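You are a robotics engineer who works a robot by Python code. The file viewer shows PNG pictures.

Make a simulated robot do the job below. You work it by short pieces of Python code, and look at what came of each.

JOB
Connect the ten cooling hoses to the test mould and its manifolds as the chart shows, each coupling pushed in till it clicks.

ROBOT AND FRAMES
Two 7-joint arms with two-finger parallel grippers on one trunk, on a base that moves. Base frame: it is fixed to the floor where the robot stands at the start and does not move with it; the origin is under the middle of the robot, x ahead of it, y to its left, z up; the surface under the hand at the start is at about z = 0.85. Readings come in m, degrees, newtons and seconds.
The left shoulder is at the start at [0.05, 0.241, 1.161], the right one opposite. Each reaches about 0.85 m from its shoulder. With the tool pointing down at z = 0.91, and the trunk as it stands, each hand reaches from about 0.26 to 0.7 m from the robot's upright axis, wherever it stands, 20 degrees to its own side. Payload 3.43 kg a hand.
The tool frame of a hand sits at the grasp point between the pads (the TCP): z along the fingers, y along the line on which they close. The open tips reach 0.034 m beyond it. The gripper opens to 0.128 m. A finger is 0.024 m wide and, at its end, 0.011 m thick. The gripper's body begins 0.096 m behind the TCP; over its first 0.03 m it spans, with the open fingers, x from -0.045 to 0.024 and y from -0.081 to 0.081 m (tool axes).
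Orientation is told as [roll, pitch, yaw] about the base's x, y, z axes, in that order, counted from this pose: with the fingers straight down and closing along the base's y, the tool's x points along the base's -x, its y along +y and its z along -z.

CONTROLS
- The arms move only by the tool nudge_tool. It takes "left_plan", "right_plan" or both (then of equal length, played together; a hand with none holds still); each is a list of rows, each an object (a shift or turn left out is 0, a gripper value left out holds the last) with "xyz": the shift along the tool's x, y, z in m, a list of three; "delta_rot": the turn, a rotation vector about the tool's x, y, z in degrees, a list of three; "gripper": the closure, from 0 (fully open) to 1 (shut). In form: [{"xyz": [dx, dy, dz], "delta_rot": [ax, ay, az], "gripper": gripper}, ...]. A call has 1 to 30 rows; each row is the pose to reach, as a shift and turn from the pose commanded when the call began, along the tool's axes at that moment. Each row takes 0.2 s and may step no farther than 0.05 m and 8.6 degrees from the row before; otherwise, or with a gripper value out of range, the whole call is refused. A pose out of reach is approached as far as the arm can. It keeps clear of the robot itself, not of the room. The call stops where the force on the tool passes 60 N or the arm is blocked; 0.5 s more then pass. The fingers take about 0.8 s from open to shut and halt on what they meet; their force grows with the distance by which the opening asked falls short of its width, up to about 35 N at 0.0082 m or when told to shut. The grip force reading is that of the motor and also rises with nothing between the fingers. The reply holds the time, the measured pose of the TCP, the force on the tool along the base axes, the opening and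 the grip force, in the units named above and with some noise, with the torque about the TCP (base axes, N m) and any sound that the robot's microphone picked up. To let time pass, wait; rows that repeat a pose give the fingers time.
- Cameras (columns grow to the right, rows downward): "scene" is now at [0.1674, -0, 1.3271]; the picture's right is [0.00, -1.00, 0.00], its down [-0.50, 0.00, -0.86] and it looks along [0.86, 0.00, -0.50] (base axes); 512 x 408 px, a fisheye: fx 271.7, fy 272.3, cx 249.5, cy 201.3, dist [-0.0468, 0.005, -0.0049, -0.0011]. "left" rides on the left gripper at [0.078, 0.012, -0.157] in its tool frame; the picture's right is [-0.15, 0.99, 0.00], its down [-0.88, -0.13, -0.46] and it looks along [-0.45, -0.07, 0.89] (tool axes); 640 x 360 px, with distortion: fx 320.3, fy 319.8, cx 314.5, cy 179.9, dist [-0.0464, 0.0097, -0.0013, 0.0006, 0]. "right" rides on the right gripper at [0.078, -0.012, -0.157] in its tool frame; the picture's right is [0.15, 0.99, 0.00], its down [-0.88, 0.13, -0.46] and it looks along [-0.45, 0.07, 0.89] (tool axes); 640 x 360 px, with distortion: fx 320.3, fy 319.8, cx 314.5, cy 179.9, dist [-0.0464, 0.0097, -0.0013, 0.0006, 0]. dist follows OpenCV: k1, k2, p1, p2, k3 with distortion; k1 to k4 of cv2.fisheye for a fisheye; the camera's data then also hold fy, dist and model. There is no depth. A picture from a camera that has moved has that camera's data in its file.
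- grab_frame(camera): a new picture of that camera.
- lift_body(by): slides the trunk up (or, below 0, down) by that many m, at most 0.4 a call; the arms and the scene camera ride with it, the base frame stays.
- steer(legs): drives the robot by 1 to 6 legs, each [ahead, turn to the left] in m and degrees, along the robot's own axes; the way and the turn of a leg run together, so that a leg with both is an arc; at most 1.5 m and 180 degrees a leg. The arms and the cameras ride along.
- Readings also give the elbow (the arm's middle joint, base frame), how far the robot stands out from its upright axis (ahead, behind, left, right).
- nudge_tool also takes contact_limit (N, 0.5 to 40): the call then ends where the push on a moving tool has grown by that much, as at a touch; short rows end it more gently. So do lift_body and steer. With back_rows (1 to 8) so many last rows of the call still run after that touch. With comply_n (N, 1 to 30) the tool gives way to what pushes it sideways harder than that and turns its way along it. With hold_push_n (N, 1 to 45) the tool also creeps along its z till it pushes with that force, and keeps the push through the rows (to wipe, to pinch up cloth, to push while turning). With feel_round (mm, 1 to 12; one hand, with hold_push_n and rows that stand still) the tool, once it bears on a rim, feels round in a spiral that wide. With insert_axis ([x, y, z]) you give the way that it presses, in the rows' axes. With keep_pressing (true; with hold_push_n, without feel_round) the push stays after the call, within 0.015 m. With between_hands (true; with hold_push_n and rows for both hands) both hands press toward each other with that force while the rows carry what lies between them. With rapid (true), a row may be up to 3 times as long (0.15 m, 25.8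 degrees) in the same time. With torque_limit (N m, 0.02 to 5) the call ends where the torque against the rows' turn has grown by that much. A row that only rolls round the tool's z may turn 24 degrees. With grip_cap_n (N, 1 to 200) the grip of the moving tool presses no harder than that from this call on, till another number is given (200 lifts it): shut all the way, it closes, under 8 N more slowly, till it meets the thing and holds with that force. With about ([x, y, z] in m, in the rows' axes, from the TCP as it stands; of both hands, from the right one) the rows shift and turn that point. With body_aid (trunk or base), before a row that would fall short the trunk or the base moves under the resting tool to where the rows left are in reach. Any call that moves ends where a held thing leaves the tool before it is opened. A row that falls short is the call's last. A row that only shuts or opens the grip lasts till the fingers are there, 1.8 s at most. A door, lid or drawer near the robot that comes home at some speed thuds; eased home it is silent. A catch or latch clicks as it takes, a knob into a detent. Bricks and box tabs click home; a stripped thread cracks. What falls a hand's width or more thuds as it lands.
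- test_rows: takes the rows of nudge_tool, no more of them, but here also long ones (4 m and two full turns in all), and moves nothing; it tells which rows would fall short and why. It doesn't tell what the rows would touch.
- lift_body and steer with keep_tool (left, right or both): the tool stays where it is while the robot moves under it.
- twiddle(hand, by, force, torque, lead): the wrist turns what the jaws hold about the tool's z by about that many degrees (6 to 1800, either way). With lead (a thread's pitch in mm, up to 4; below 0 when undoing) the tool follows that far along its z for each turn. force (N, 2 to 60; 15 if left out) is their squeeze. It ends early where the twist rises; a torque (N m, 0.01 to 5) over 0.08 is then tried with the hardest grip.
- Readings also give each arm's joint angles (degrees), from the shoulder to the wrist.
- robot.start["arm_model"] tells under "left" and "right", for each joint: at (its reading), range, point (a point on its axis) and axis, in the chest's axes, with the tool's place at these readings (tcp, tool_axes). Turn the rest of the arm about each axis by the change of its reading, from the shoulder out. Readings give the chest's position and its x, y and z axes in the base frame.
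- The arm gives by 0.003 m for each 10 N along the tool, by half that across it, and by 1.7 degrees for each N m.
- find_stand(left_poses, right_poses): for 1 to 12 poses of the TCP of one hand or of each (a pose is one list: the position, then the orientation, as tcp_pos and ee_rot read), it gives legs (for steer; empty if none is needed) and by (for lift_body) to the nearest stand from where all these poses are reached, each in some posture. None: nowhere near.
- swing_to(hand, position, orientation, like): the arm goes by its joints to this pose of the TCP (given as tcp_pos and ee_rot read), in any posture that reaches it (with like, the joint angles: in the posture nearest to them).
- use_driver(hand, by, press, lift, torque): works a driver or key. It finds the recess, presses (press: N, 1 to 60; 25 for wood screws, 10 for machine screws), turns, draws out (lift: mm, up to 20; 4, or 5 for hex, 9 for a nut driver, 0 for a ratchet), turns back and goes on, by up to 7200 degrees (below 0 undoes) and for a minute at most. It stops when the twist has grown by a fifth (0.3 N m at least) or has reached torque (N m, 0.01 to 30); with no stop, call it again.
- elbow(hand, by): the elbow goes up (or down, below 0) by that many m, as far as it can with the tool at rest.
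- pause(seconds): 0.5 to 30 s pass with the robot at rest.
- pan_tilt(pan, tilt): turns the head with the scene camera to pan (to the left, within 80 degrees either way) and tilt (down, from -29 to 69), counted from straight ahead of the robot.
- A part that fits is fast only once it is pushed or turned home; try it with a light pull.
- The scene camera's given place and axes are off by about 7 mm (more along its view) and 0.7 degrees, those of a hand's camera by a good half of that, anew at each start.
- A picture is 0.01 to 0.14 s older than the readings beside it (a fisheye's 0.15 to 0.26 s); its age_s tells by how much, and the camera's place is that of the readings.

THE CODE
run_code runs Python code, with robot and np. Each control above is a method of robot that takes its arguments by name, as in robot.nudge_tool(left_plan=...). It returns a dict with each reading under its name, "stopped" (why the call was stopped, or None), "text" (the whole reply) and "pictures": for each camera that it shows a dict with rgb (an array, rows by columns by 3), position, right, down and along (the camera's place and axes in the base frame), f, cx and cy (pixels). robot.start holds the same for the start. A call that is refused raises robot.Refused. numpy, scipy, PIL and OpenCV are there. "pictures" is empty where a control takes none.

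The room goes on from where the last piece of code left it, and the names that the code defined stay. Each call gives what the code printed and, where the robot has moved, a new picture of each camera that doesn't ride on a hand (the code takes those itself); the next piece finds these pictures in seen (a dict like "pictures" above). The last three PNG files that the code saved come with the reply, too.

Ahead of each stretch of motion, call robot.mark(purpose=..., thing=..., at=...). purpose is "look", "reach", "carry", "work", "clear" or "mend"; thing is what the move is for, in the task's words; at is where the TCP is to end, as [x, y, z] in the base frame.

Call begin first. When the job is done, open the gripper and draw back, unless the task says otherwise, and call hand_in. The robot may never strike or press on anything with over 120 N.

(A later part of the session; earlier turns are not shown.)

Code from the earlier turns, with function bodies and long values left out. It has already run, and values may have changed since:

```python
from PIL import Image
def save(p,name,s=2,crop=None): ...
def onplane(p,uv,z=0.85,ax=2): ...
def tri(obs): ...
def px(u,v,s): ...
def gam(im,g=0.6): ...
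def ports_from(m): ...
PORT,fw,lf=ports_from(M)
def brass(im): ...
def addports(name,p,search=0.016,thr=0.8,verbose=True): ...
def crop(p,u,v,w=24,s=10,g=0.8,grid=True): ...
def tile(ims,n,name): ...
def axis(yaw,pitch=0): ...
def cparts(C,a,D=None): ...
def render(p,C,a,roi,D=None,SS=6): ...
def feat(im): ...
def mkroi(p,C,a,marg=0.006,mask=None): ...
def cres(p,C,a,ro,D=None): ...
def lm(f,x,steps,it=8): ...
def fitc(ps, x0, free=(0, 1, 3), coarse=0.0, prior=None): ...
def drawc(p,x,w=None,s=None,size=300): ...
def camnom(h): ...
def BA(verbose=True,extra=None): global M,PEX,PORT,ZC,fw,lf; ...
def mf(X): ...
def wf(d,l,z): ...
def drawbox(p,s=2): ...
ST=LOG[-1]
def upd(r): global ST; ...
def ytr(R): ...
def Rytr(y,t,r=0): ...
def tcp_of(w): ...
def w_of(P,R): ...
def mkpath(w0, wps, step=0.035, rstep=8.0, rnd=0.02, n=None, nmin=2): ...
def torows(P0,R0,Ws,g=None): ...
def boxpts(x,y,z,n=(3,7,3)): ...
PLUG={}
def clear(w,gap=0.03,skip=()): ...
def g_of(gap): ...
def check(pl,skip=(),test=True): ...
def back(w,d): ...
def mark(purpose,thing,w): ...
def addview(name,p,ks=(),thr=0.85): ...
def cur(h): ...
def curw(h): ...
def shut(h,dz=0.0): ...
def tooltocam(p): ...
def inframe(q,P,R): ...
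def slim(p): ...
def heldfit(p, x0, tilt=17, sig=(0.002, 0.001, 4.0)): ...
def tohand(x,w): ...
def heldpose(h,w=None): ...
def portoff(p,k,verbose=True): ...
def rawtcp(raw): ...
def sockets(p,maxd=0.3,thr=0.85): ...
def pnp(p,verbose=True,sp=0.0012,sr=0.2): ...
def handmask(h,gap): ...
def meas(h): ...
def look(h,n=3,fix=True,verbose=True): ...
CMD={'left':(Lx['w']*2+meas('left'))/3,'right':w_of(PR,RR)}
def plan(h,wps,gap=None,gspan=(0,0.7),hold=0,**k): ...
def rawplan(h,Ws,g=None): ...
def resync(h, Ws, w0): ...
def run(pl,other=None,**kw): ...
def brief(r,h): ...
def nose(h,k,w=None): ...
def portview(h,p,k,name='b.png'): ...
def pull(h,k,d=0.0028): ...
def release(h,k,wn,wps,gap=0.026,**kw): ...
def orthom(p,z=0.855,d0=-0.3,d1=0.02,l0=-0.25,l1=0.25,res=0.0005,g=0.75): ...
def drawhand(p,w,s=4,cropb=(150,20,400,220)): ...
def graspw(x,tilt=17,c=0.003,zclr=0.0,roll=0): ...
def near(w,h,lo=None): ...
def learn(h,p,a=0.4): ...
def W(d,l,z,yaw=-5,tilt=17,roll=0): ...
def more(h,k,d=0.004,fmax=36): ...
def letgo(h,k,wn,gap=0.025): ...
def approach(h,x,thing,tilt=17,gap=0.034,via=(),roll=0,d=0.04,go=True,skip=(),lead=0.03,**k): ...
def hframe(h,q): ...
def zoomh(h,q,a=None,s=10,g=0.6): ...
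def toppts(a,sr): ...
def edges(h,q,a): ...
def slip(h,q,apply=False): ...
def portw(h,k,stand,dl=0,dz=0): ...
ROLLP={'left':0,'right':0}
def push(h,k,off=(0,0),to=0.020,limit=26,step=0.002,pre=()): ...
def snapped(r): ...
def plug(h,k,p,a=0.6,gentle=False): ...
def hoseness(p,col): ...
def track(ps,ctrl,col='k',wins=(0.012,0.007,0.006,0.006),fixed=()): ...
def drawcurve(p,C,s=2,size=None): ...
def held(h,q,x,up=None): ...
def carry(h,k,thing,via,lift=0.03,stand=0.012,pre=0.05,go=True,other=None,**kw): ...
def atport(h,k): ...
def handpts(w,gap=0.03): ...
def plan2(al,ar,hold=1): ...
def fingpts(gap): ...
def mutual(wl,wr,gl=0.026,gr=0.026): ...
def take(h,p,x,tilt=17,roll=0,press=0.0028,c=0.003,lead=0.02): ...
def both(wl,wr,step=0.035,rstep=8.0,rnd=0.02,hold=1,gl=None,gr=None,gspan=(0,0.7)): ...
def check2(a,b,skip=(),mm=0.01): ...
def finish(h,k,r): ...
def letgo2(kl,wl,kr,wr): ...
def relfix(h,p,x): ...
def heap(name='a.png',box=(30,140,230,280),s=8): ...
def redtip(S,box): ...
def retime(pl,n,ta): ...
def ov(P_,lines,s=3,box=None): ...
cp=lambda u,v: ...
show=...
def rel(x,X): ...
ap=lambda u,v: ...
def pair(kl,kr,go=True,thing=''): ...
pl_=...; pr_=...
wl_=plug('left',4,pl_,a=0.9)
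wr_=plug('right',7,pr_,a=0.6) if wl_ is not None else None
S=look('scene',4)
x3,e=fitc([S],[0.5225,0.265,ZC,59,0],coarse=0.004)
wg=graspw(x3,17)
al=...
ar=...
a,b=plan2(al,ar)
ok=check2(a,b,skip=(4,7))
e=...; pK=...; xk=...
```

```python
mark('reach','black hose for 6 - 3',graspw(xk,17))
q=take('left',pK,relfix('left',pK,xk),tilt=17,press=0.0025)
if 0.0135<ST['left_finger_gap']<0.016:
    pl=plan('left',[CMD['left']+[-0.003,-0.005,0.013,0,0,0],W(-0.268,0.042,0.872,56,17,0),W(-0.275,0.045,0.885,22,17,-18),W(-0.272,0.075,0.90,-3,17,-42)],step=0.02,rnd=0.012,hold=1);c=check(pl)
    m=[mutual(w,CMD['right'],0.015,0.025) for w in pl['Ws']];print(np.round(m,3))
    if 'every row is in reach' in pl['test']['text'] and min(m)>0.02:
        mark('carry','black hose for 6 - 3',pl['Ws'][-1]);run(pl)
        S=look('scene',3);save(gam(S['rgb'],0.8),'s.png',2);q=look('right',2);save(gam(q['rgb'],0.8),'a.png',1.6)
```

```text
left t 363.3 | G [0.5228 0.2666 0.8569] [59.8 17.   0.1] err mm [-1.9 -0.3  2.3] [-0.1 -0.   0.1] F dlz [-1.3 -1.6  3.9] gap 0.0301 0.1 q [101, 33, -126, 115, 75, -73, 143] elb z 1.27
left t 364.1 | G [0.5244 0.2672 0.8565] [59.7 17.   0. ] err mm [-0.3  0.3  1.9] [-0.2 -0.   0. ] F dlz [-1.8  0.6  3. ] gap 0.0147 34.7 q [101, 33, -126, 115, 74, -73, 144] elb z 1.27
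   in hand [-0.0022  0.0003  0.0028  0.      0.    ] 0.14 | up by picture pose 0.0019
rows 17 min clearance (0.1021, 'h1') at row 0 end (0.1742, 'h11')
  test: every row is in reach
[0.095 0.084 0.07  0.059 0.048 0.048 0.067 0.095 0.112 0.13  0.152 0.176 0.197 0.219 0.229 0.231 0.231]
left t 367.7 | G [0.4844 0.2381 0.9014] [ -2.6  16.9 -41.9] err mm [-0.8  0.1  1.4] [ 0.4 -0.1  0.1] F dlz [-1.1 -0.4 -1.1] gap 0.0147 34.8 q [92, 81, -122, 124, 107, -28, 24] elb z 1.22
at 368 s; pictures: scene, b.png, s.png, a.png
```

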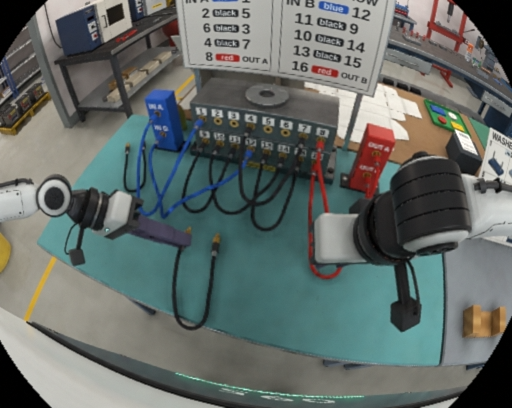

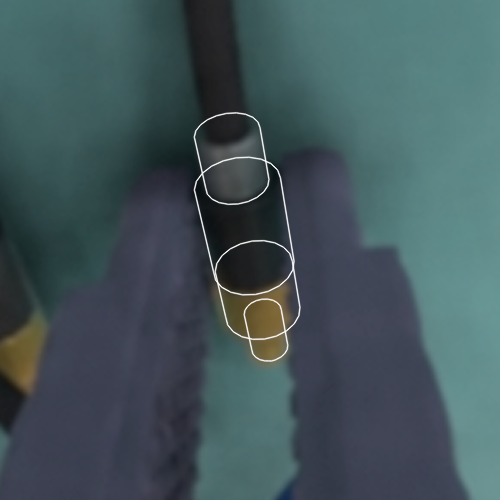

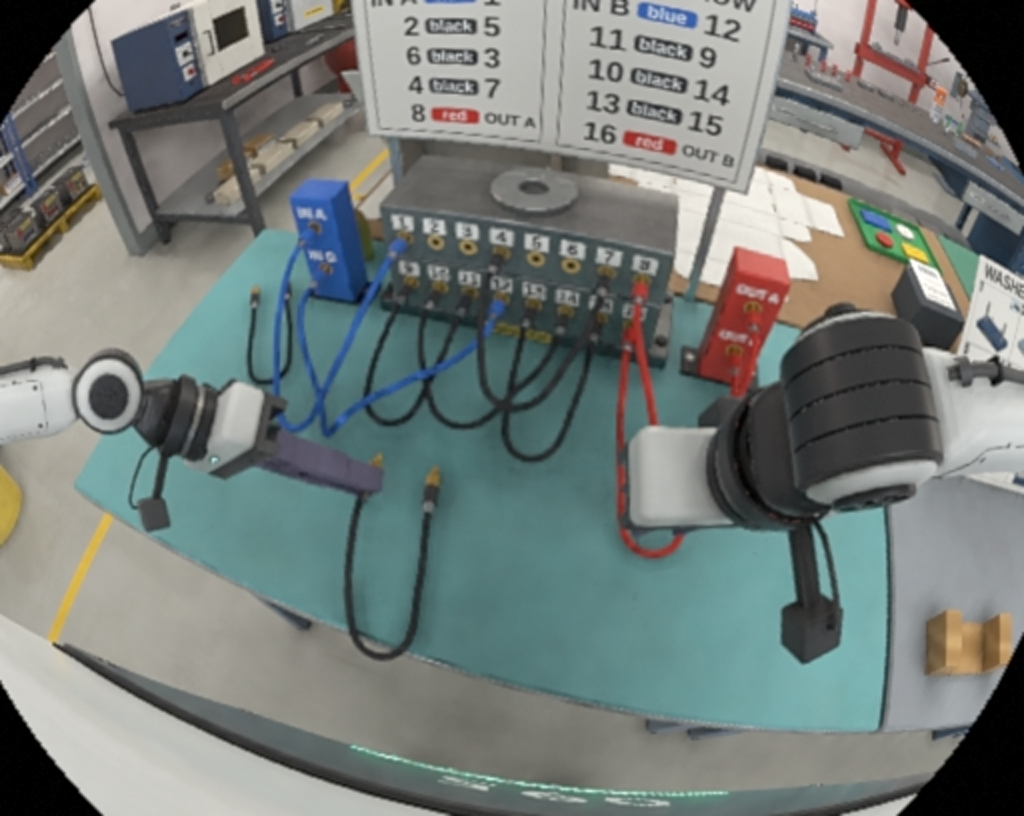

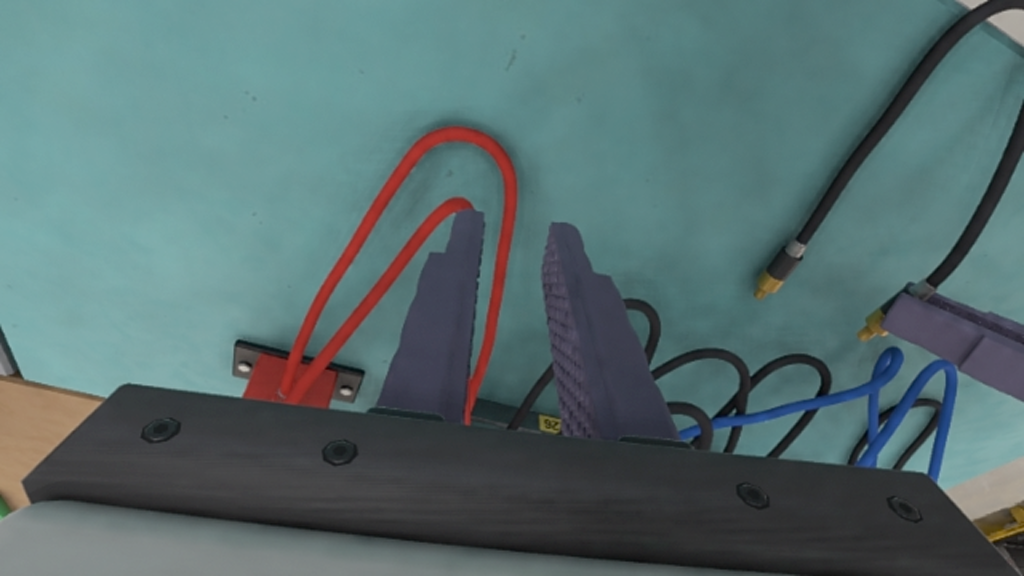

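```python
X=onplane(S,[px(431,493,2)],ZC)[0];xf,e=fitc([S,q],[X[0],X[1],ZC,10,0],free=(0,1,2,3,4),coarse=0.003);print(xf,e,mf(xf[:3]))
xf,e=fitc([S,q],np.r_[xf[:2],ZC,xf[3],0]);print(xf,e)
for rl in(0,3,6,9):
    wg=graspw(xf,17,roll=rl);print(rl,[round(mutual(CMD['left'],back(wg,d),0.015,0.026),3) for d in(0,0.02,0.04,0.08)],robot.test_rows(right_plan=torows(*tcp_of(CMD['right']),[back(wg,0.06),wg]))['text'][:200])
for dw in([0,0.012,0,0,0,0],[0,0.012,-0.015,0,0,-5],[0,0.02,-0.015,0,0,-8]):
    wg=graspw(xf,17,roll=3);print(dw,[round(mutual(CMD['left']+dw,back(wg,d),0.015,0.026),3) for d in(0,0.02,0.04,0.08)])
```

```text
[0.5046 0.1848 0.8578 6.6663 1.7544] 0.13867447077201817 [[-0.248   0.0237  0.8578]]
[0.5037 0.1834 0.8595 7.9736 0.    ] 0.14989959607189116
0 [0.013, 0.015, 0.019, 0.028] every row is in reach
3 [0.015, 0.018, 0.021, 0.032] every row is in reach
6 [0.018, 0.022, 0.024, 0.036] every row is in reach
9 [0.02, 0.025, 0.026, 0.039] every row is in reach
[0, 0.012, 0, 0, 0, 0] [0.027, 0.029, 0.033, 0.041]
[0, 0.012, -0.015, 0, 0, -5] [0.027, 0.033, 0.033, 0.05]
[0, 0.02, -0.015, 0, 0, -8] [0.036, 0.041, 0.041, 0.056]
at 368 s; pictures: scene
```

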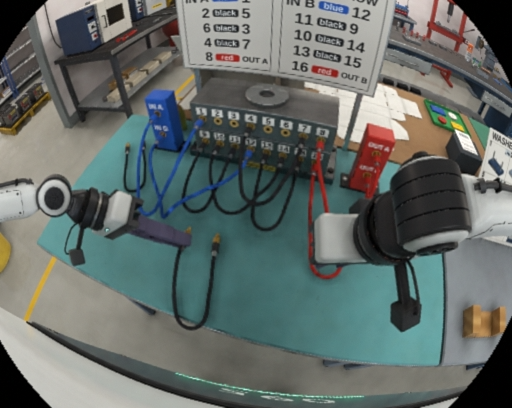

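```python
wg=graspw(xf,17,roll=4);via=[back(wg,0.085)+[-0.005,-0.04,0,0,0,0]]
pl=plan('right',via+[back(wg,0.065),back(wg,0.04)],gap=0.026,hold=1);m=min(mutual(CMD['left'],w,0.015,0.026) for w in pl['Ws']);print(m)
if m>0.015:
    pK,xk,e=approach('right',xf,'other end of the black hose',tilt=17,roll=4,gap=0.026,via=via,lead=0.025)
```

```text
0.022045250085596286
rows 10 min clearance (0.1546, 'h13') at row 8 end (0.1546, 'h13')
  test: every row is in reach
   at grasp (0.1438, 'h7')
right t 369.8 | G [0.4943 0.1797 0.8974] [ 8.  17.1  4. ] err mm [-1.6  0.   1.4] [-0.   0.1 -0. ] F dlz [-0.1 -0.3  0.3] gap 0.0256 0.0 q [77, -4, -92, 96, 59, -88, 95] elb z 1.16
   fit [0.5038 0.184  0.8595 6.3883 0.    ] 0.1 moved [ 0.1  0.6  0.  -1.6  0. ]
at 370 s; pictures: scene, a.png
```

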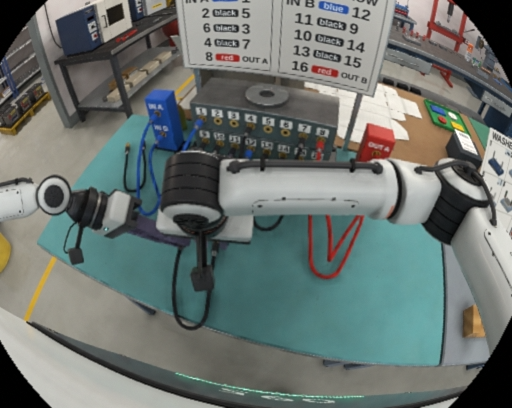

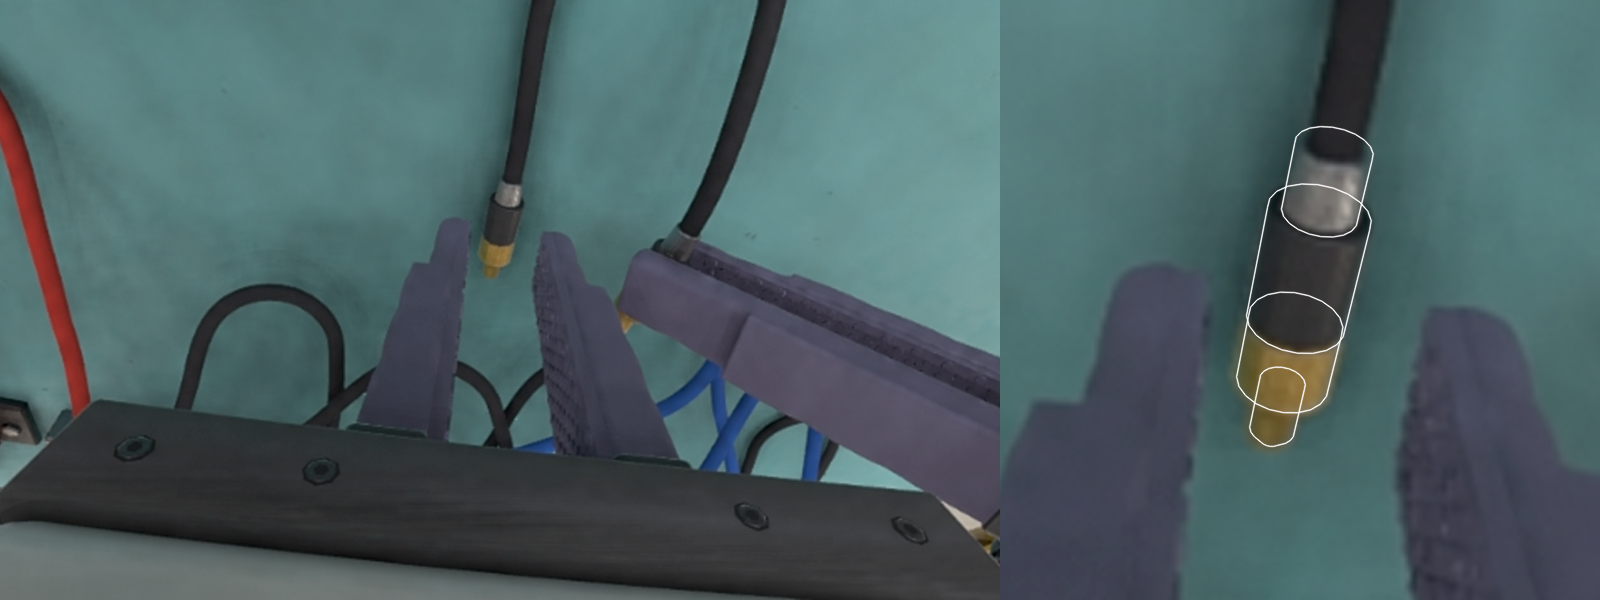

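```python
mark('reach','other end of the black hose',graspw(xk,17,roll=4))
q=take('right',pK,relfix('right',pK,xk),tilt=17,roll=4,press=0.0024)
def pair(kl,kr,go=True,thing=''):
    L,R_=CMD['left'].copy(),CMD['right'].copy()
    pL,pR=portw('left',kl,0.04),portw('right',kr,0.04);eL,eR=portw('left',kl,0.012),portw('right',kr,0.012)
    def mid(a,b,f,z,fr,fl=None):
        w=a+(b-a)*f;w[2]=z;w[3:]=a[3:]+(b-a)[3:]*fr
        if fl is not None: w[:3]+=lf*((b-a)[:3]@lf)*(fl-f)
        return w
    wl=[L+[0,0,0.03,0,0,0],mid(L,pL,0.2,1.01,0.45,0.5),mid(L,pL,0.75,1.025,1.0,1.0),pL+[0,0,0.005,0,0,0],eL]
    wr=[R_+[0,-0.004,0.035,0,0,2],mid(R_,pR,0.2,1.0,0.8,0.7),mid(R_,pR,0.75,1.025,1.0,1.0),pR+[0,0,0.005,0,0,0],eR]
    a,b=both(wl,wr,step=0.028,rnd=0.015);ok=check2(a,b)
    print('  at full push',mutual(portw('left',kl,-0.02),eR,0.015,0.015),mutual(portw('left',kl,-0.012),portw('right',kr,-0.012),0.025,0.025),clear(portw('left',kl,-0.012),0.025),clear(portw('right',kr,-0.012),0.025))
    if ok and go:
        mark('carry',thing,eR);run(a,b);return True
    return False
if 0.0135<ST['right_finger_gap']<0.016:
    if pair(3,6,thing='black hose for 6 - 3'):
        pl_=atport('left',3);Image.open('b.png').save('a.png');pr_=atport('right',6)
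```

```text
right t 371.3 | G [0.5066 0.1841 0.8576] [ 6.3 17.   4.2] err mm [-1.3 -0.5  2.2] [-0.1 -0.   0.2] F dlz [-1.8 -1.6  7.3] gap 0.0256 0.0 q [73, -5, -95, 91, 56, -84, 94] elb z 1.13
right t 372.1 | G [0.5067 0.1852 0.8572] [ 6.3 16.9  4.1] err mm [-1.2  0.6  1.8] [-0.1 -0.1  0.1] F dlz [-1.2 -2.   4.1] gap 0.015 34.7 q [73, -5, -95, 90, 56, -84, 94] elb z 1.13
   in hand [-0.0035  0.      0.0016  0.      0.    ] 0.11 | up by picture pose 0.0012
rows 17 min clearance (0.0142, 'p4') at row 15 end (0.0142, 'p4')
rows 17 min clearance (0.0128, 'p7') at row 15 end (0.0128, 'p7')
hands apart min 0.022 at row 0, end 0.038 grip points up to 0.119 apart
  test: every row is in reach
  at full push 0.040752308713690316 0.03807540862539818 (0.0075, 'mould') (0.0061, 'mould')
left t 376.0 | G [0.7116 0.2026 0.9841] [ -5.  17. -15.] err mm [0.5 0.4 0.3] [-0. -0.  0.] F dlz [ 0.2 -0.2 -0.5] gap 0.0147 35.4 q [101, 36, -107, 82, 102, -59, 39] elb z 1.27
right t 376.0 | G [0.7013 0.0831 0.9838] [-4.8 16.9 12.2] err mm [-0.7 -0.6 -1.1] [ 0.2 -0.1  0.2] F dlz [-0.1 -0.1 -0.6] gap 0.015 34.9 q [83, 10, -78, 74, 69, -81, 71] elb z 1.19
pnp [5, 6] res 0.1 shift mm [ 0.1 -0.8  0.9] [-0.05 -0.07 -0.1 ] G shift [ 0.1 -1.1  1.1]
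   edges [133.4 149.9 176. ] model [133.9 150.9 177.4] shift [-0.7 -1.2 -0.7] -> along,up mm [-0.  -0.7] pitch 0.2
   by picture: nose vs socket mm [-11.2  -0.1   0.4] angles [ -0.    0.1 -15. ]
pnp [3] res 0.04000000000000001 shift mm [ 1.  -0.   1.3] [ 0.09 -0.19 -0.07] G shift [1.5 0.  1.8]
   edges [127.8 143.7 169.6] model [128.2 144.8 171. ] shift [ 0.3 -0.2  0.1] -> along,up mm [0.  0.1] pitch -0.3
   by picture: nose vs socket mm [-11.6  -0.2   0.3] angles [ 0.2  0.2 12.3]
at 376 s; pictures: scene, a.png, b.png
```

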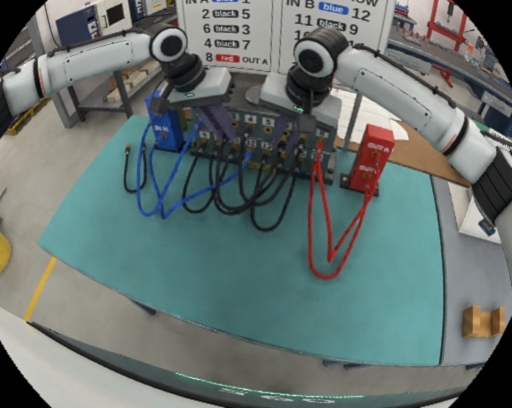

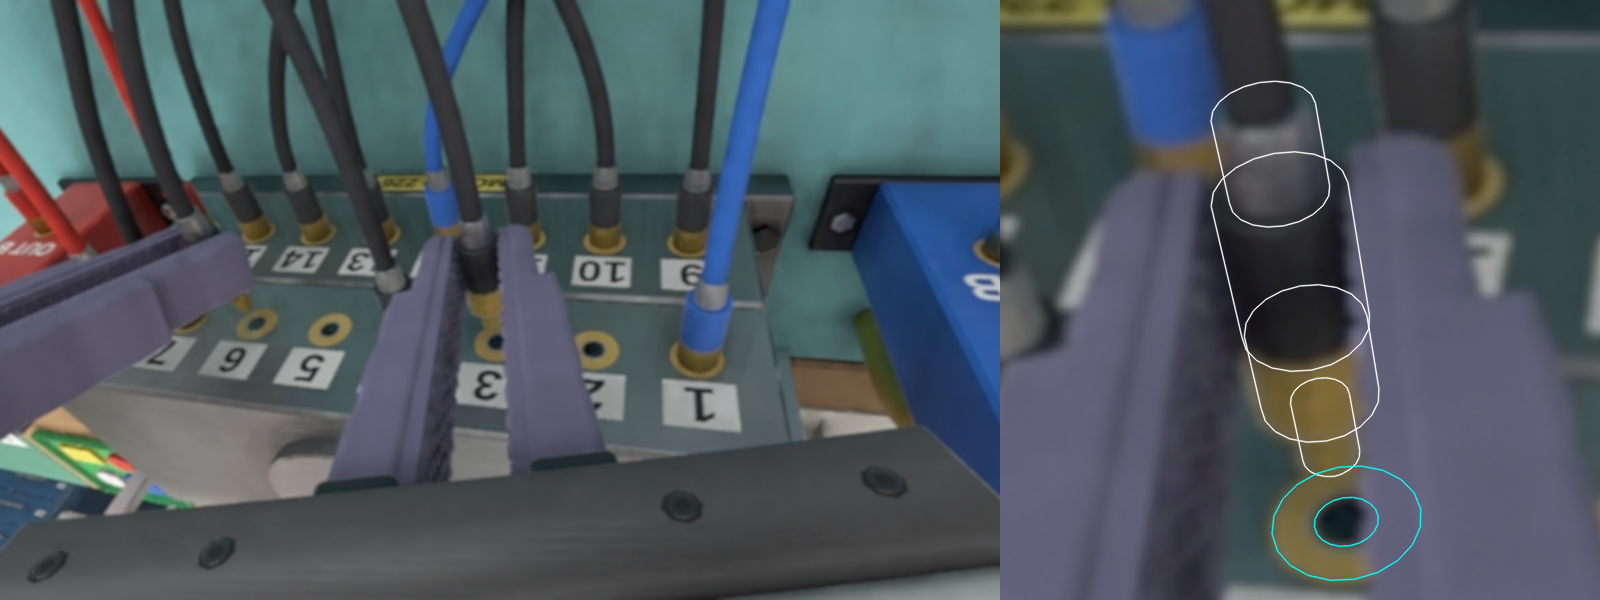

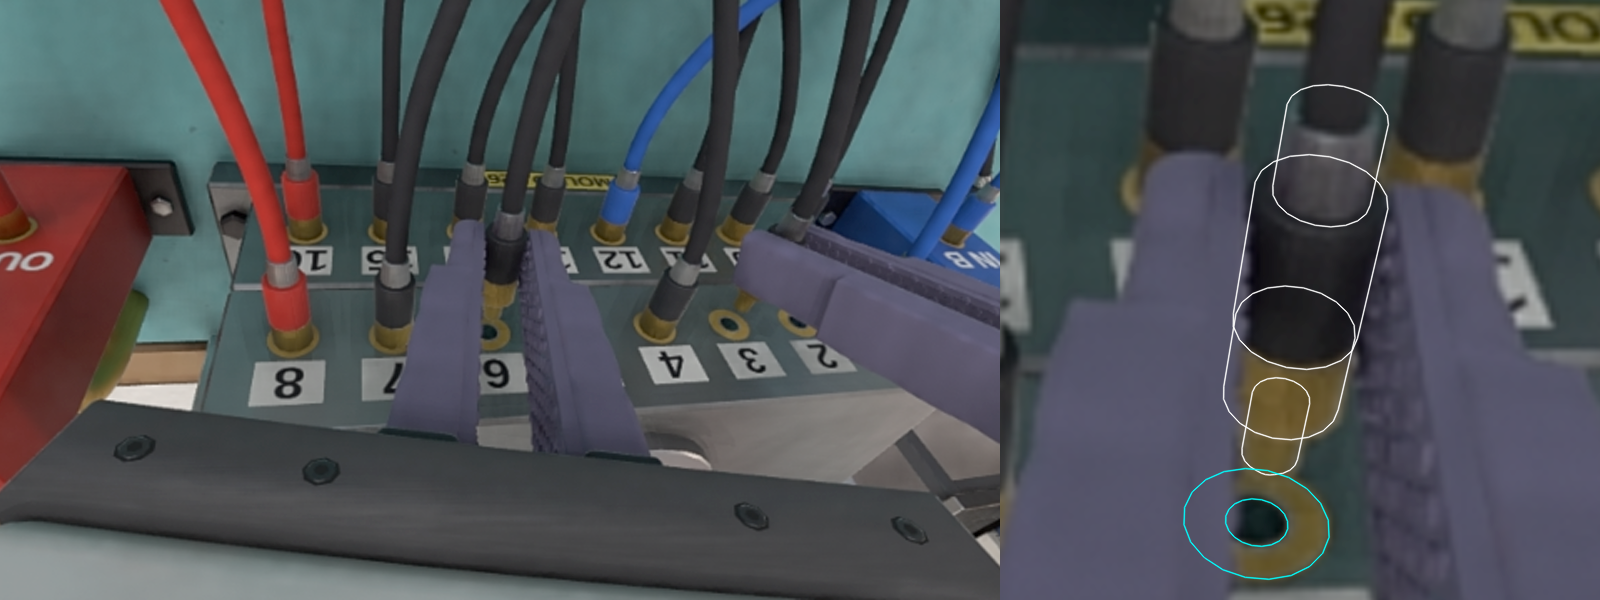

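```python
wl_=plug('left',3,pl_,a=0.3);Image.open('b.png').save('a.png')
wr_=plug('right',6,pr_,a=0.4) if wl_ is not None else None
print(wl_,wr_)
S=look('scene',6);Image.fromarray(orthom(S,0.86,-0.45,0.10,-0.25,0.55,res=0.0006)).save('c.png')
```

```text
left t 379.2 | G [0.7356 0.2001 0.9841] [ -4.8  16.1 -14.8] err mm [-7.4  0.7  0.3] [ 0.2 -0.9  0.2] F dlz [-14.2   2.3   3.5] gap 0.0147 34.8 q [100, 31, -107, 72, 105, -60, 34] elb z 1.27
    ['heard: snap']
   nose vs socket mm [12.6  0.1 -0.2] torque [0.06, 0.2, 0.03]
left t 379.8 | G [0.7345 0.2007 0.9833] [ -4.9  17.5 -14.9] err mm [ 1.7  0.4 -0.5] [0.1 0.5 0.1] F dlz [ 7.4  1.  -0.7] gap 0.0147 35.3 q [100, 33, -107, 76, 103, -59, 36] elb z 1.27
   pull 7.4 N, nose [11.4  0.7 -0.3]
pnp [5, 6] res 0.08000000000000002 shift mm [0.6 0.1 0.2] [ 0.06 -0.06  0.  ] G shift [0.7 0.2 0.2]
   by picture: nose vs socket mm [12.7  0.6  0.2] angles [  0.2   0.7 -14.9]
right t 383.0 | G [0.7246 0.0819 0.9849] [-5.  15.7 11.9] err mm [-9.3  1.   0. ] [ 0.1 -1.3 -0.1] F dlz [-18.8  -6.7   4.9] gap 0.015 35.1 q [84, 7, -77, 64, 71, -80, 64] elb z 1.20
    ['heard: snap']
   nose vs socket mm [10.6  0.4 -0.7] torque [-0.1, 0.36, -0.09]
right t 383.8 | G [0.726  0.081  0.9839] [-5.1 17.1 12.1] err mm [ 4.2 -1.  -1. ] [-0.   0.1  0.1] F dlz [ 4.1 -0.7  0.5] gap 0.015 35.2 q [83, 8, -78, 67, 69, -80, 66] elb z 1.20
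   pull 4.1 N, nose [12.1 -0.7 -1. ]
   by picture: nose vs socket mm [11.9 -1.  -0.9] angles [-0.1  0.2 12.2]
[  0.7356   0.2      0.9838  -5.0157  17.     -15.    ] [ 0.7246  0.0818  0.9849 -5.0157 17.     12.    ]
at 384 s; pictures: scene, a.png, b.png, c.png
```

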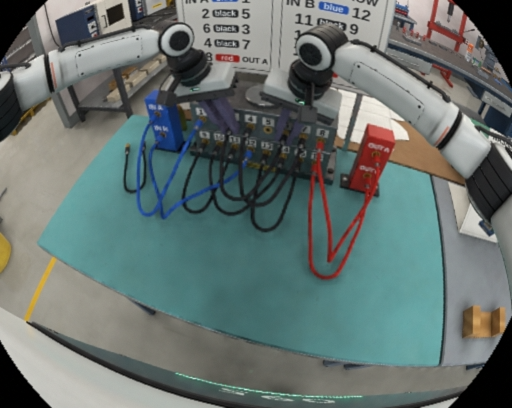

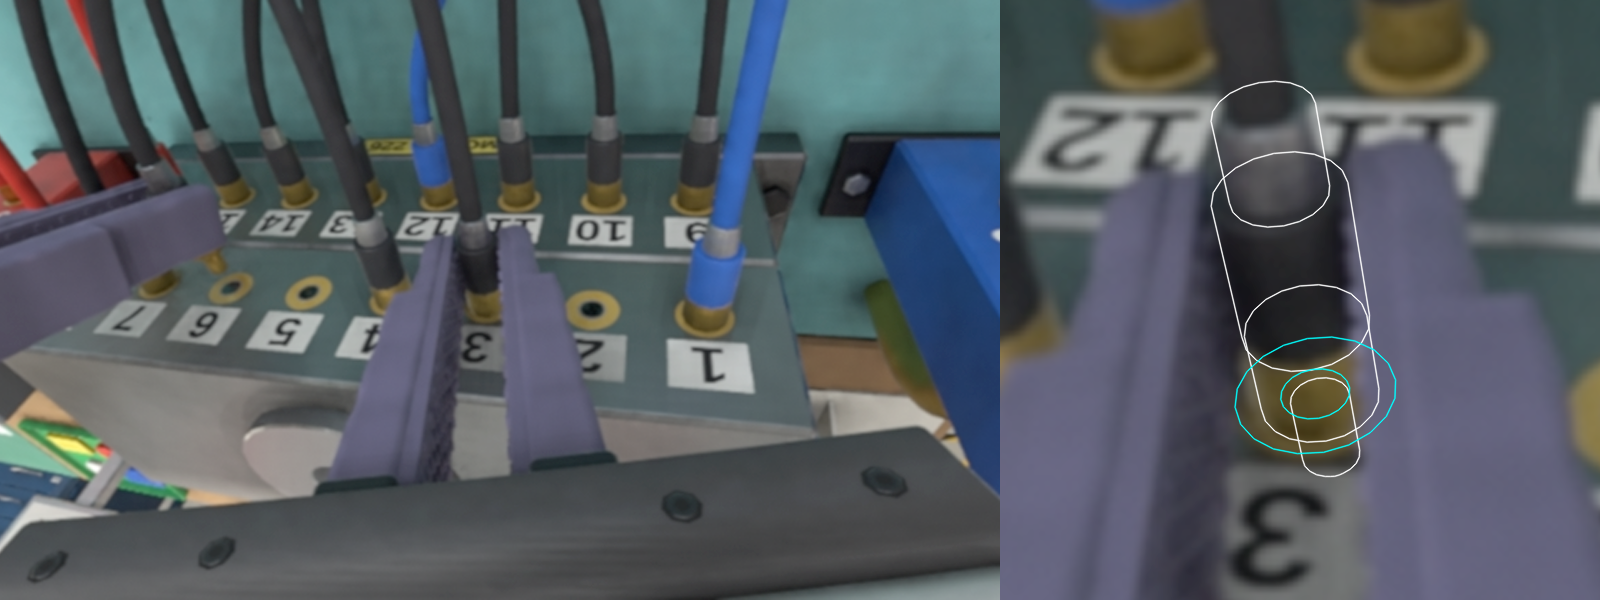

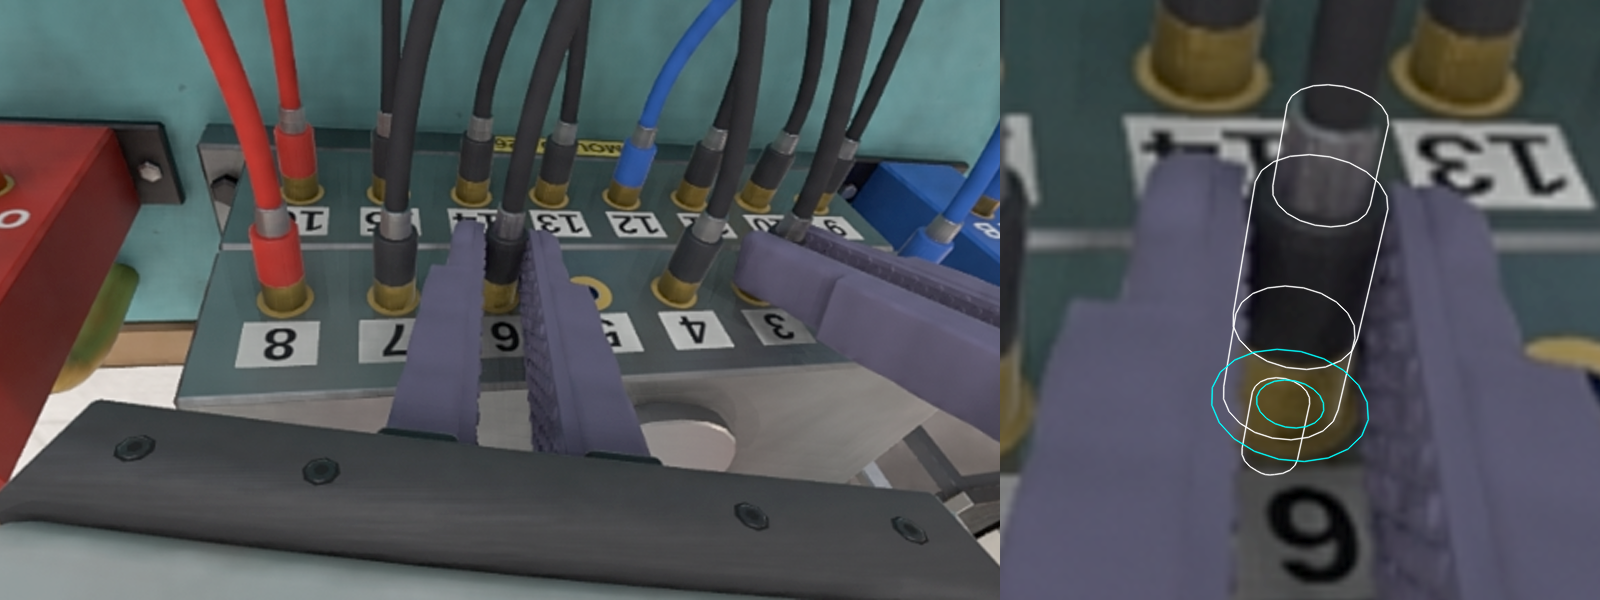

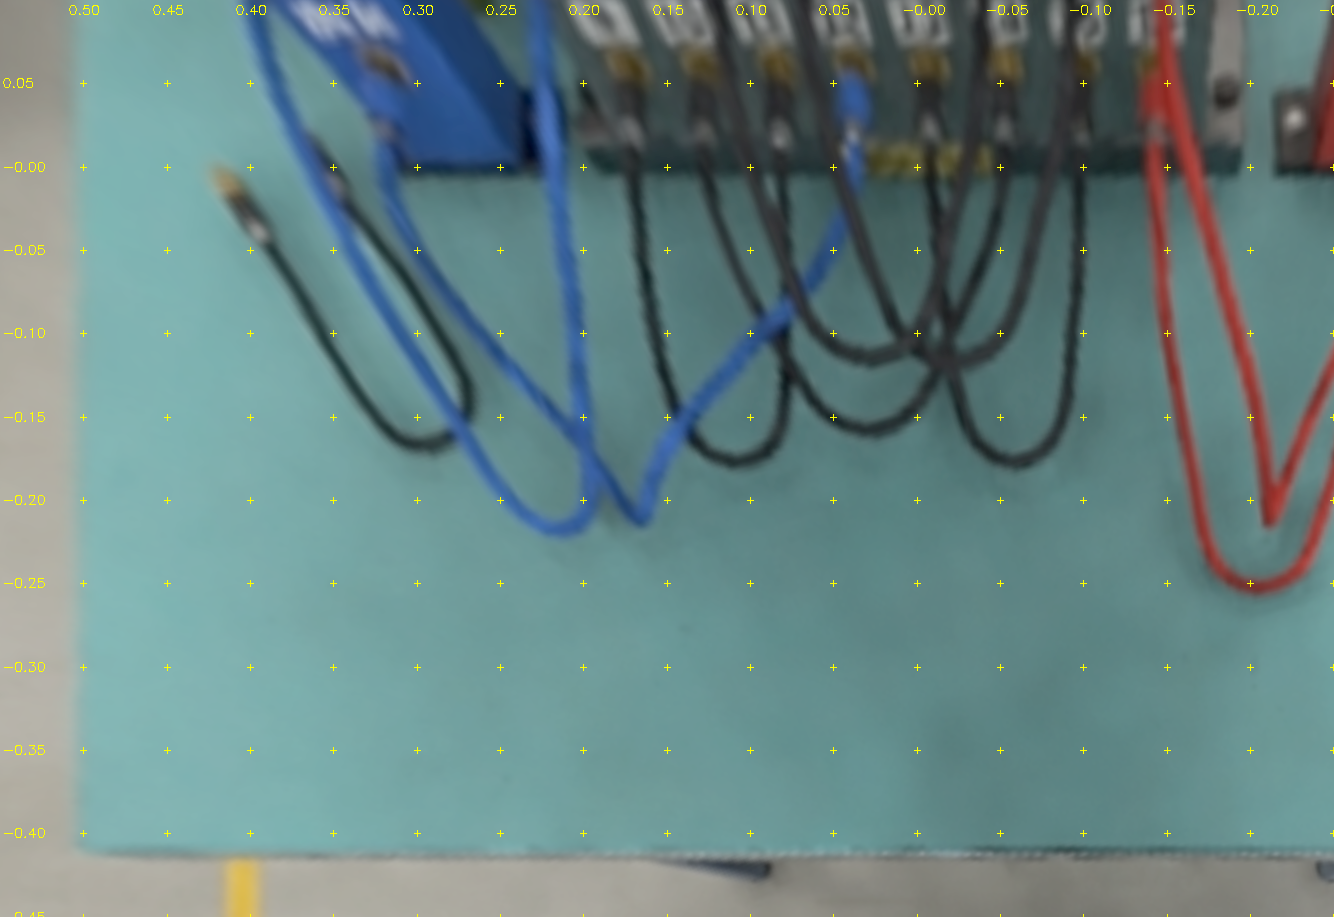

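```python
x6,e=fitc([S],[0.753,0.5395,ZC,31,0],coarse=0.009);print(x6,e,mf(x6[:3]))
for rl in(0,-3,-6): print(rl,[clear(back(graspw(x6,17,roll=rl),d),0.028) for d in(0,0.04,0.08)])
wg=graspw(x6,17,roll=-3)
PLUG[3]='left';PLUG[6]='right'
al=dict(wps=[back(wl_,0.045),W(-0.075,0.13,1.055,0,17,-12),W(-0.085,0.33,1.05,20,17,-5),back(wg,0.13)+[-0.005,0.005,0,0,0,0],back(wg,0.08),back(wg,0.04)],gap=0.028,gspan=(0.3,0.8))
ar=dict(wps=[back(wr_,0.045),back(wr_,0.06)+[-0.07,-0.04,0.0,3,0,-4],W(-0.22,-0.21,1.02,5,17,3),W(-0.27,-0.19,0.965,10,17,2)])
a,b=plan2(al,ar);ok=check2(a,b,skip=(3,6))
lift6=[wg+[0,0,0.035,0,0,0],W(-0.04,0.42,1.0,12,18,-8),W(-0.07,0.42,1.13,-5,20,-18),W(-0.15,0.37,1.175,-8,20,-28),W(-0.165,0.2,1.175,-8,20,-42),W(-0.14,0.07,1.17,-8,20,-45),W(-0.115,0.03,1.156,-8,20,-45)]
lay6=[W(-0.135,0.027,1.128,-8,20,-45),W(-0.225,0.02,1.05,-8,19,-45),W(-0.27,0.04,0.96,-8,17,-45),W(-0.275,0.07,0.905,-6,17,-45)]
print(robot.test_rows(left_plan=torows(a['P0'],a['R0'],np.r_[a['Ws'][3::4],[wg],lift6,lay6]))['text'][:400])
```

```text
[ 0.7547  0.5402  0.8595 28.6675  0.    ] 0.09127212917433457 [[-0.03    0.3995  0.8595]]
0 [(0.0266, 'pIA'), (0.0311, 'in'), (0.0441, 'in')]
-3 [(0.0344, 'pIA'), (0.0396, 'in'), (0.0546, 'in')]
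-6 [(0.0425, 'pIA'), (0.0484, 'in'), (0.0651, 'in')]
rows 18 min clearance (0.0118, 'mould') at row 0 end (0.0396, 'in')
rows 18 min clearance (0.0119, 'mould') at row 0 end (0.178, 'h8')
hands apart min 0.042 at row 0, end 0.435 grip points up to 0.635 apart
  test: every row is in reach
left hand would fall short: row 8 (row 8: the arm is stretched; short by 0.011 m and 2.0 degrees; another posture of the arm reaches the last pose; with body_aid the robot looks for a place from which the rows are in reach)
at 384 s; pictures: scene
```

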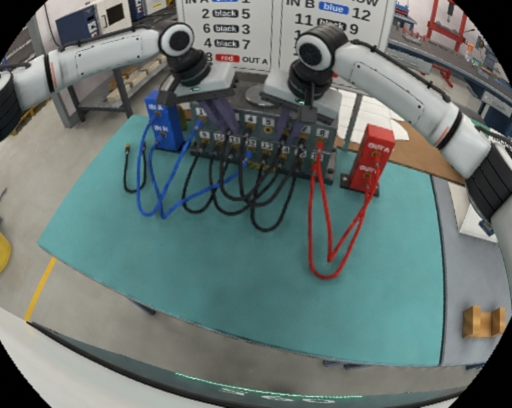

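```python
wg=graspw(x6,17)
lift6=[wg+[0,0,0.035,0,0,0],W(-0.05,0.425,1.0,10,18,0),W(-0.11,0.42,1.12,-5,20,-5),W(-0.16,0.36,1.175,-8,20,-18),W(-0.165,0.2,1.175,-8,20,-38),W(-0.14,0.07,1.17,-8,20,-45),W(-0.115,0.03,1.156,-8,20,-45)]
al=dict(wps=[back(wl_,0.045),W(-0.075,0.13,1.055,0,17,-12),W(-0.085,0.33,1.05,20,17,-3),back(wg,0.13)+[-0.005,0.008,0,0,0,0],back(wg,0.08),back(wg,0.04)],gap=0.028,gspan=(0.3,0.8))
letgo2(3,wl_,6,wr_)
a,b=plan2(al,ar);ok=check2(a,b,skip=(3,6))
print(robot.test_rows(left_plan=torows(a['P0'],a['R0'],np.r_[a['Ws'][3::4],[wg],lift6,lay6]))['text'][:400])
if ok:
    mark('reach','black hose for 2 - 5',wg);run(a,b)
    pK=look('left');learn('left',pK);xk,e=fitc([pK],x6,coarse=0.003);print(xk,e,((xk-x6)*[1e3,1e3,1e3,1,1]).round(1));show(pK,xk,'a.png')
```

```text
left t 384.6 | G [0.7336 0.1994 0.9833] [ -5.2  16.9 -15.1] err mm [-2.  -0.6 -0.5] [-0.2 -0.1 -0.1] F dlz [-0.   0.3  0.6] gap 0.0248 0.1 q [100, 32, -106, 74, 104, -59, 35] elb z 1.27
right t 384.6 | G [0.7232 0.083  0.9841] [-5.1 16.7 12. ] err mm [-1.4  1.3 -0.8] [-0.1 -0.3 -0. ] F dlz [-0.5 -1.  -0.2] gap 0.025 0.0 q [83, 8, -78, 66, 69, -80, 66] elb z 1.20
rows 18 min clearance (0.0095, 'mould') at row 0 end (0.0311, 'in')
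rows 18 min clearance (0.0069, 'p7') at row 1 end (0.1766, 'hOA')
hands apart min 0.042 at row 0, end 0.427 grip points up to 0.634 apart
  test: every row is in reach
every row is in reach
left t 388.4 | G [0.7465 0.5349 0.8957] [28.6 16.9  0.2] err mm [-1.1 -1.4  0.4] [-0.1 -0.1  0.2] F dlz [ 0.4 -0.5 -0.1] gap 0.0275 0.0 q [92, 43, -114, 49, 96, -60, 35] elb z 1.23
right t 388.4 | G [ 0.464  -0.0268  0.9662] [10.1 17.   2.2] err mm [-0.  -0.6  1.2] [0.1 0.  0.2] F dlz [ 0.1 -0.8 -0.3] gap 0.025 0.1 q [80, 34, -82, 136, 69, -96, 90] elb z 1.18
[ 0.755   0.5417  0.8595 26.7074  0.    ] 0.07894477068224273 [ 0.3  1.5  0.  -2.   0. ]
at 388 s; pictures: scene, a.png
```

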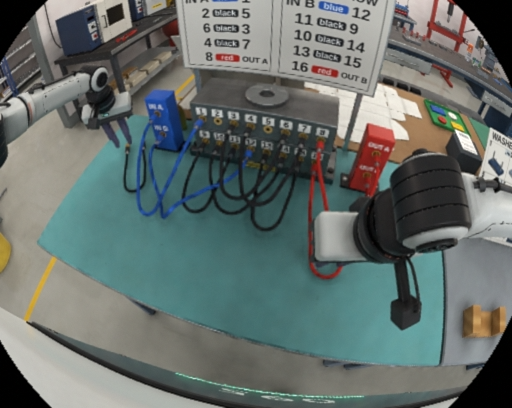

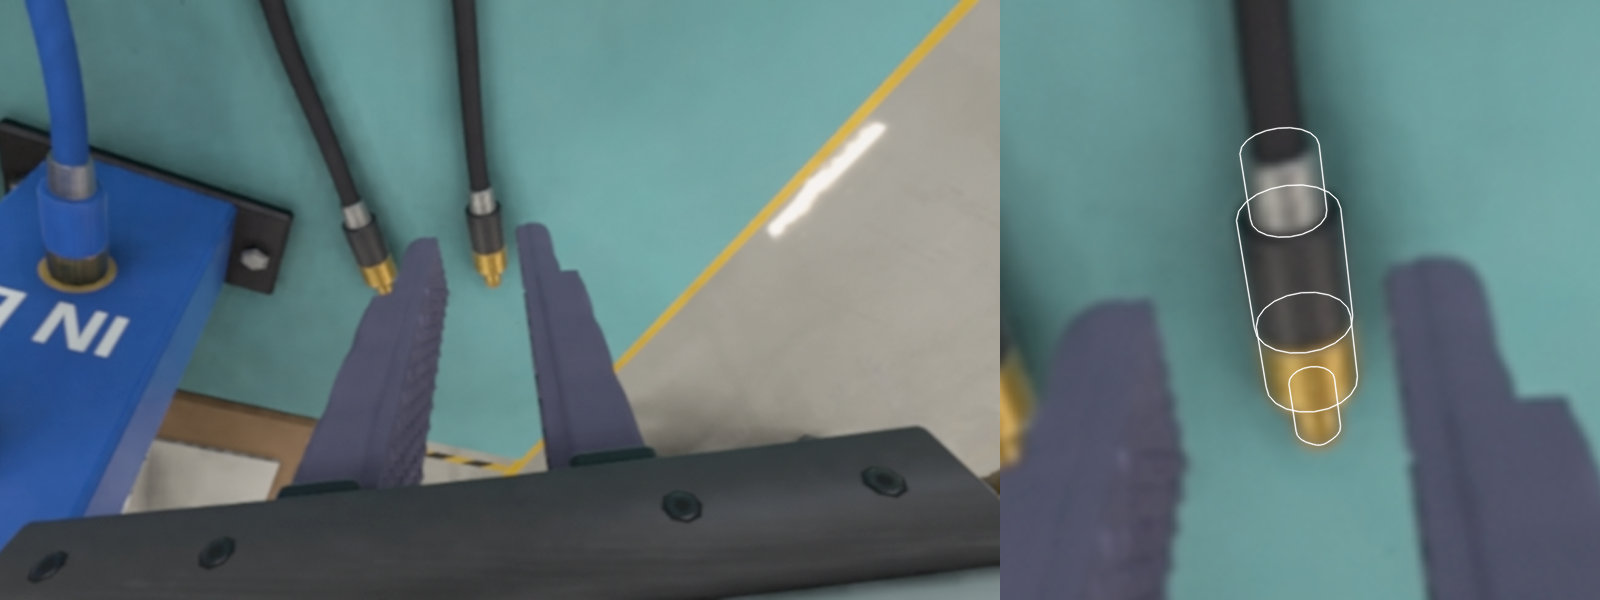

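```python
mark('reach','black hose for 2 - 5',graspw(xk,17))
q=take('left',pK,relfix('left',pK,xk),tilt=17,press=0.0025)
if 0.0135<ST['left_finger_gap']<0.016:
    lift6[0]=CMD['left']+[0,0,0.035,0,0,0]
    pl=plan('left',lift6,step=0.01,rstep=2.5,rnd=0.025);pl=retime(pl,36,5);c=check(pl);m=min(mutual(w,CMD['right']) for w in pl['Ws']);print(m)
    if 'every row is in reach' in pl['test']['text'] and m>0.03:
        mark('carry','black hose for 2 - 5',pl['Ws'][-1]);run(pl)
        S=look('scene',1);save(gam(S['rgb'],0.8),'s.png',2);q=look('right',1);save(gam(q['rgb'],0.8),'a.png',1.6)
```

```text
left t 389.9 | G [0.7569 0.5452 0.8564] [26.9 17.   0.1] err mm [-1.8  1.2  1.8] [ 0.2 -0.   0.1] F dlz [-0.8  0.9  3.5] gap 0.0274 0.1 q [85, 38, -112, 37, 100, -56, 26] elb z 1.20
left t 390.7 | G [0.7568 0.5451 0.8564] [26.9 17.1 -0. ] err mm [-1.9  1.2  1.8] [ 0.2  0.1 -0. ] F dlz [-1.8  0.2  3.6] gap 0.0147 35.0 q [85, 38, -112, 38, 100, -56, 26] elb z 1.20
   in hand [-0.0034  0.0003  0.0029  0.      0.    ] 0.09 | up by picture pose 0.0026
rows 36 min clearance (0.0304, 'pIA') at row 0 end (0.1535, 'mould')
  test: every row is in reach
0.2145644301741711
left t 398.7 | G [0.6371 0.1794 1.1564] [ -7.9  19.8 -44.9] err mm [-0.5 -0.   0.4] [ 0.1 -0.2  0.1] F dlz [-0.2 -1.  -0.9] gap 0.0147 34.7 q [112, 56, -100, 96, 132, -57, 32] elb z 1.30
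at 399 s; pictures: scene, b.png, s.png, a.png
```

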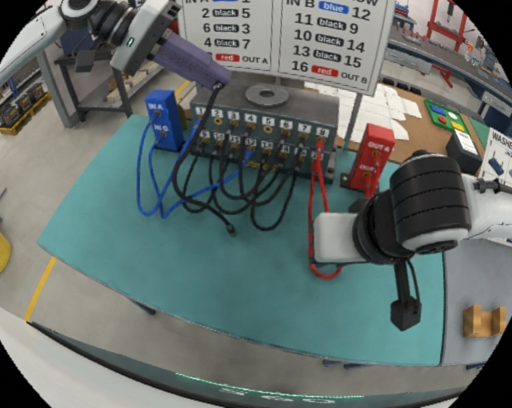

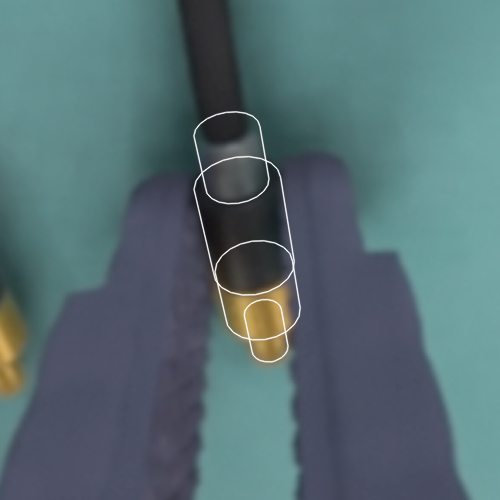

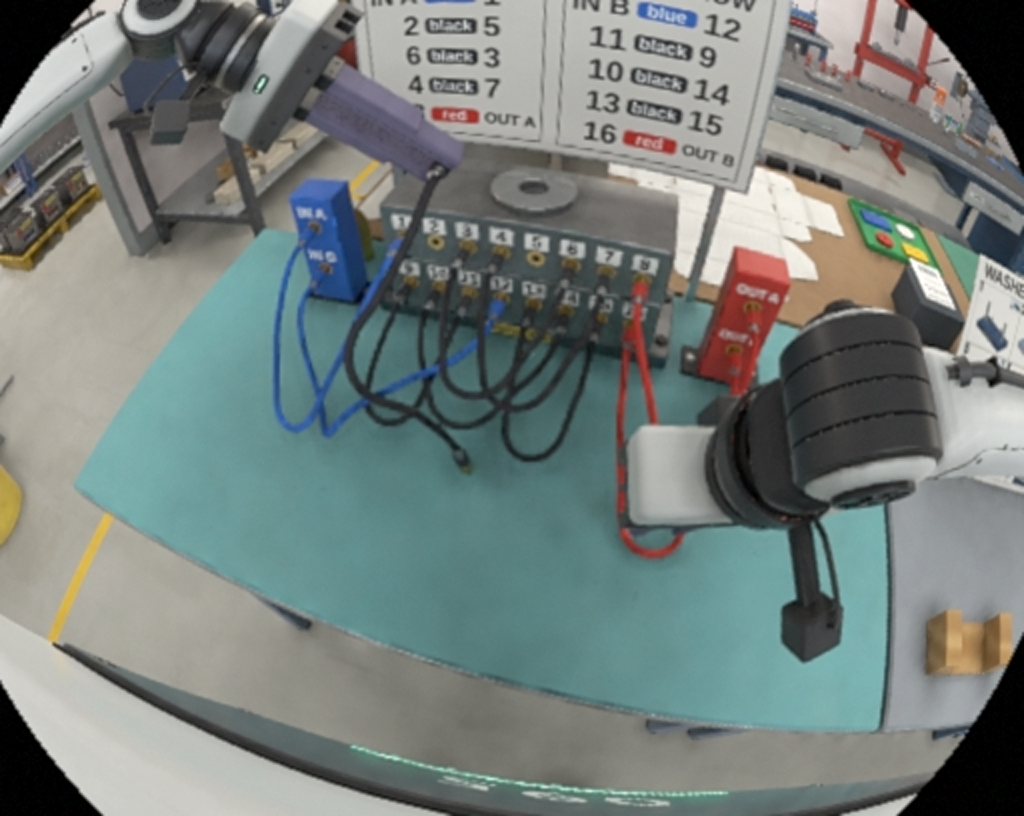

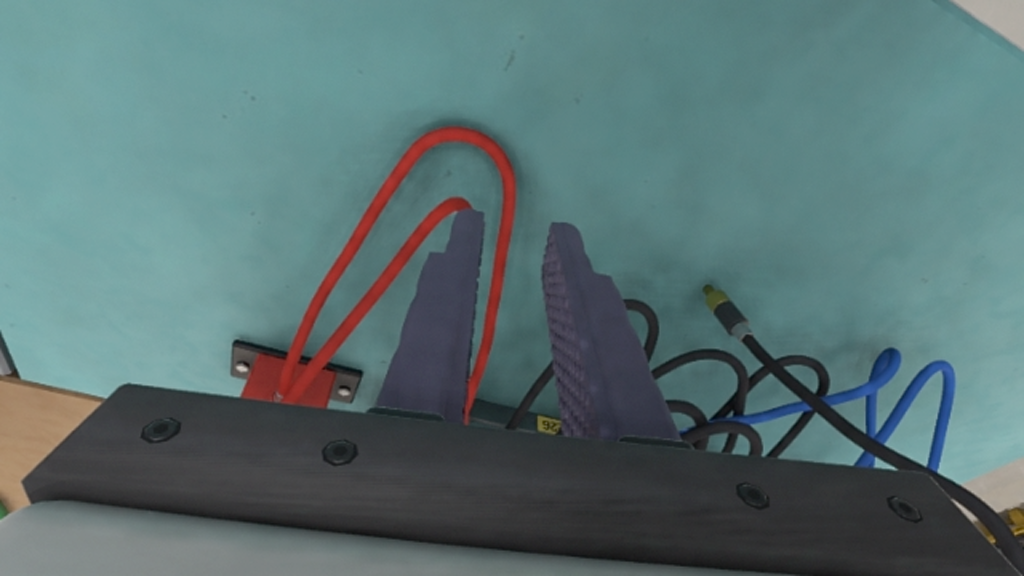

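```python
X,e=tri([(S,px(469,471,2)),(q,px(707,288,1.6))]);print(mf(X),e)
l0=mf(X)[0][1]
B=[W(-0.14,0.03,1.128,-8,20,-45),W(-0.225,0.028,1.05,-8,19,-45),W(-0.262,0.048,0.96,-8,17,-45),W(-0.262,l0+0.085,0.905,-6,17,-45)]
pl=plan('left',B,step=0.024,rnd=0.015,hold=1);check(pl);m=min(mutual(w,CMD['right']) for w in pl['Ws']);print(m)
if 'every row is in reach' in pl['test']['text'] and m>0.03 and abs(l0)<0.03:
    mark('carry','black hose for 2 - 5',pl['Ws'][-1]);run(pl)
    S=look('scene',3);save(gam(S['rgb'],0.8),'s.png',2);q=look('right',2);save(gam(q['rgb'],0.8),'a.png',1.6)
```

```text
[[-0.2044 -0.0048  0.8533]] [[0.2, -0.4], [0.5, -0.7]]
rows 17 min clearance (0.1221, 'h3') at row 4 end (0.1644, 'h10')
  test: every row is in reach
0.14906131655986388
left t 402.4 | G [0.4954 0.2427 0.9055] [ -5.7  16.7 -44.7] err mm [-0.2  0.3  0.5] [ 0.3 -0.3  0.3] F dlz [-0.   0.3 -0.9] gap 0.0147 35.3 q [87, 80, -115, 118, 122, -32, 9] elb z 1.22
at 402 s; pictures: scene, s.png, a.png
```

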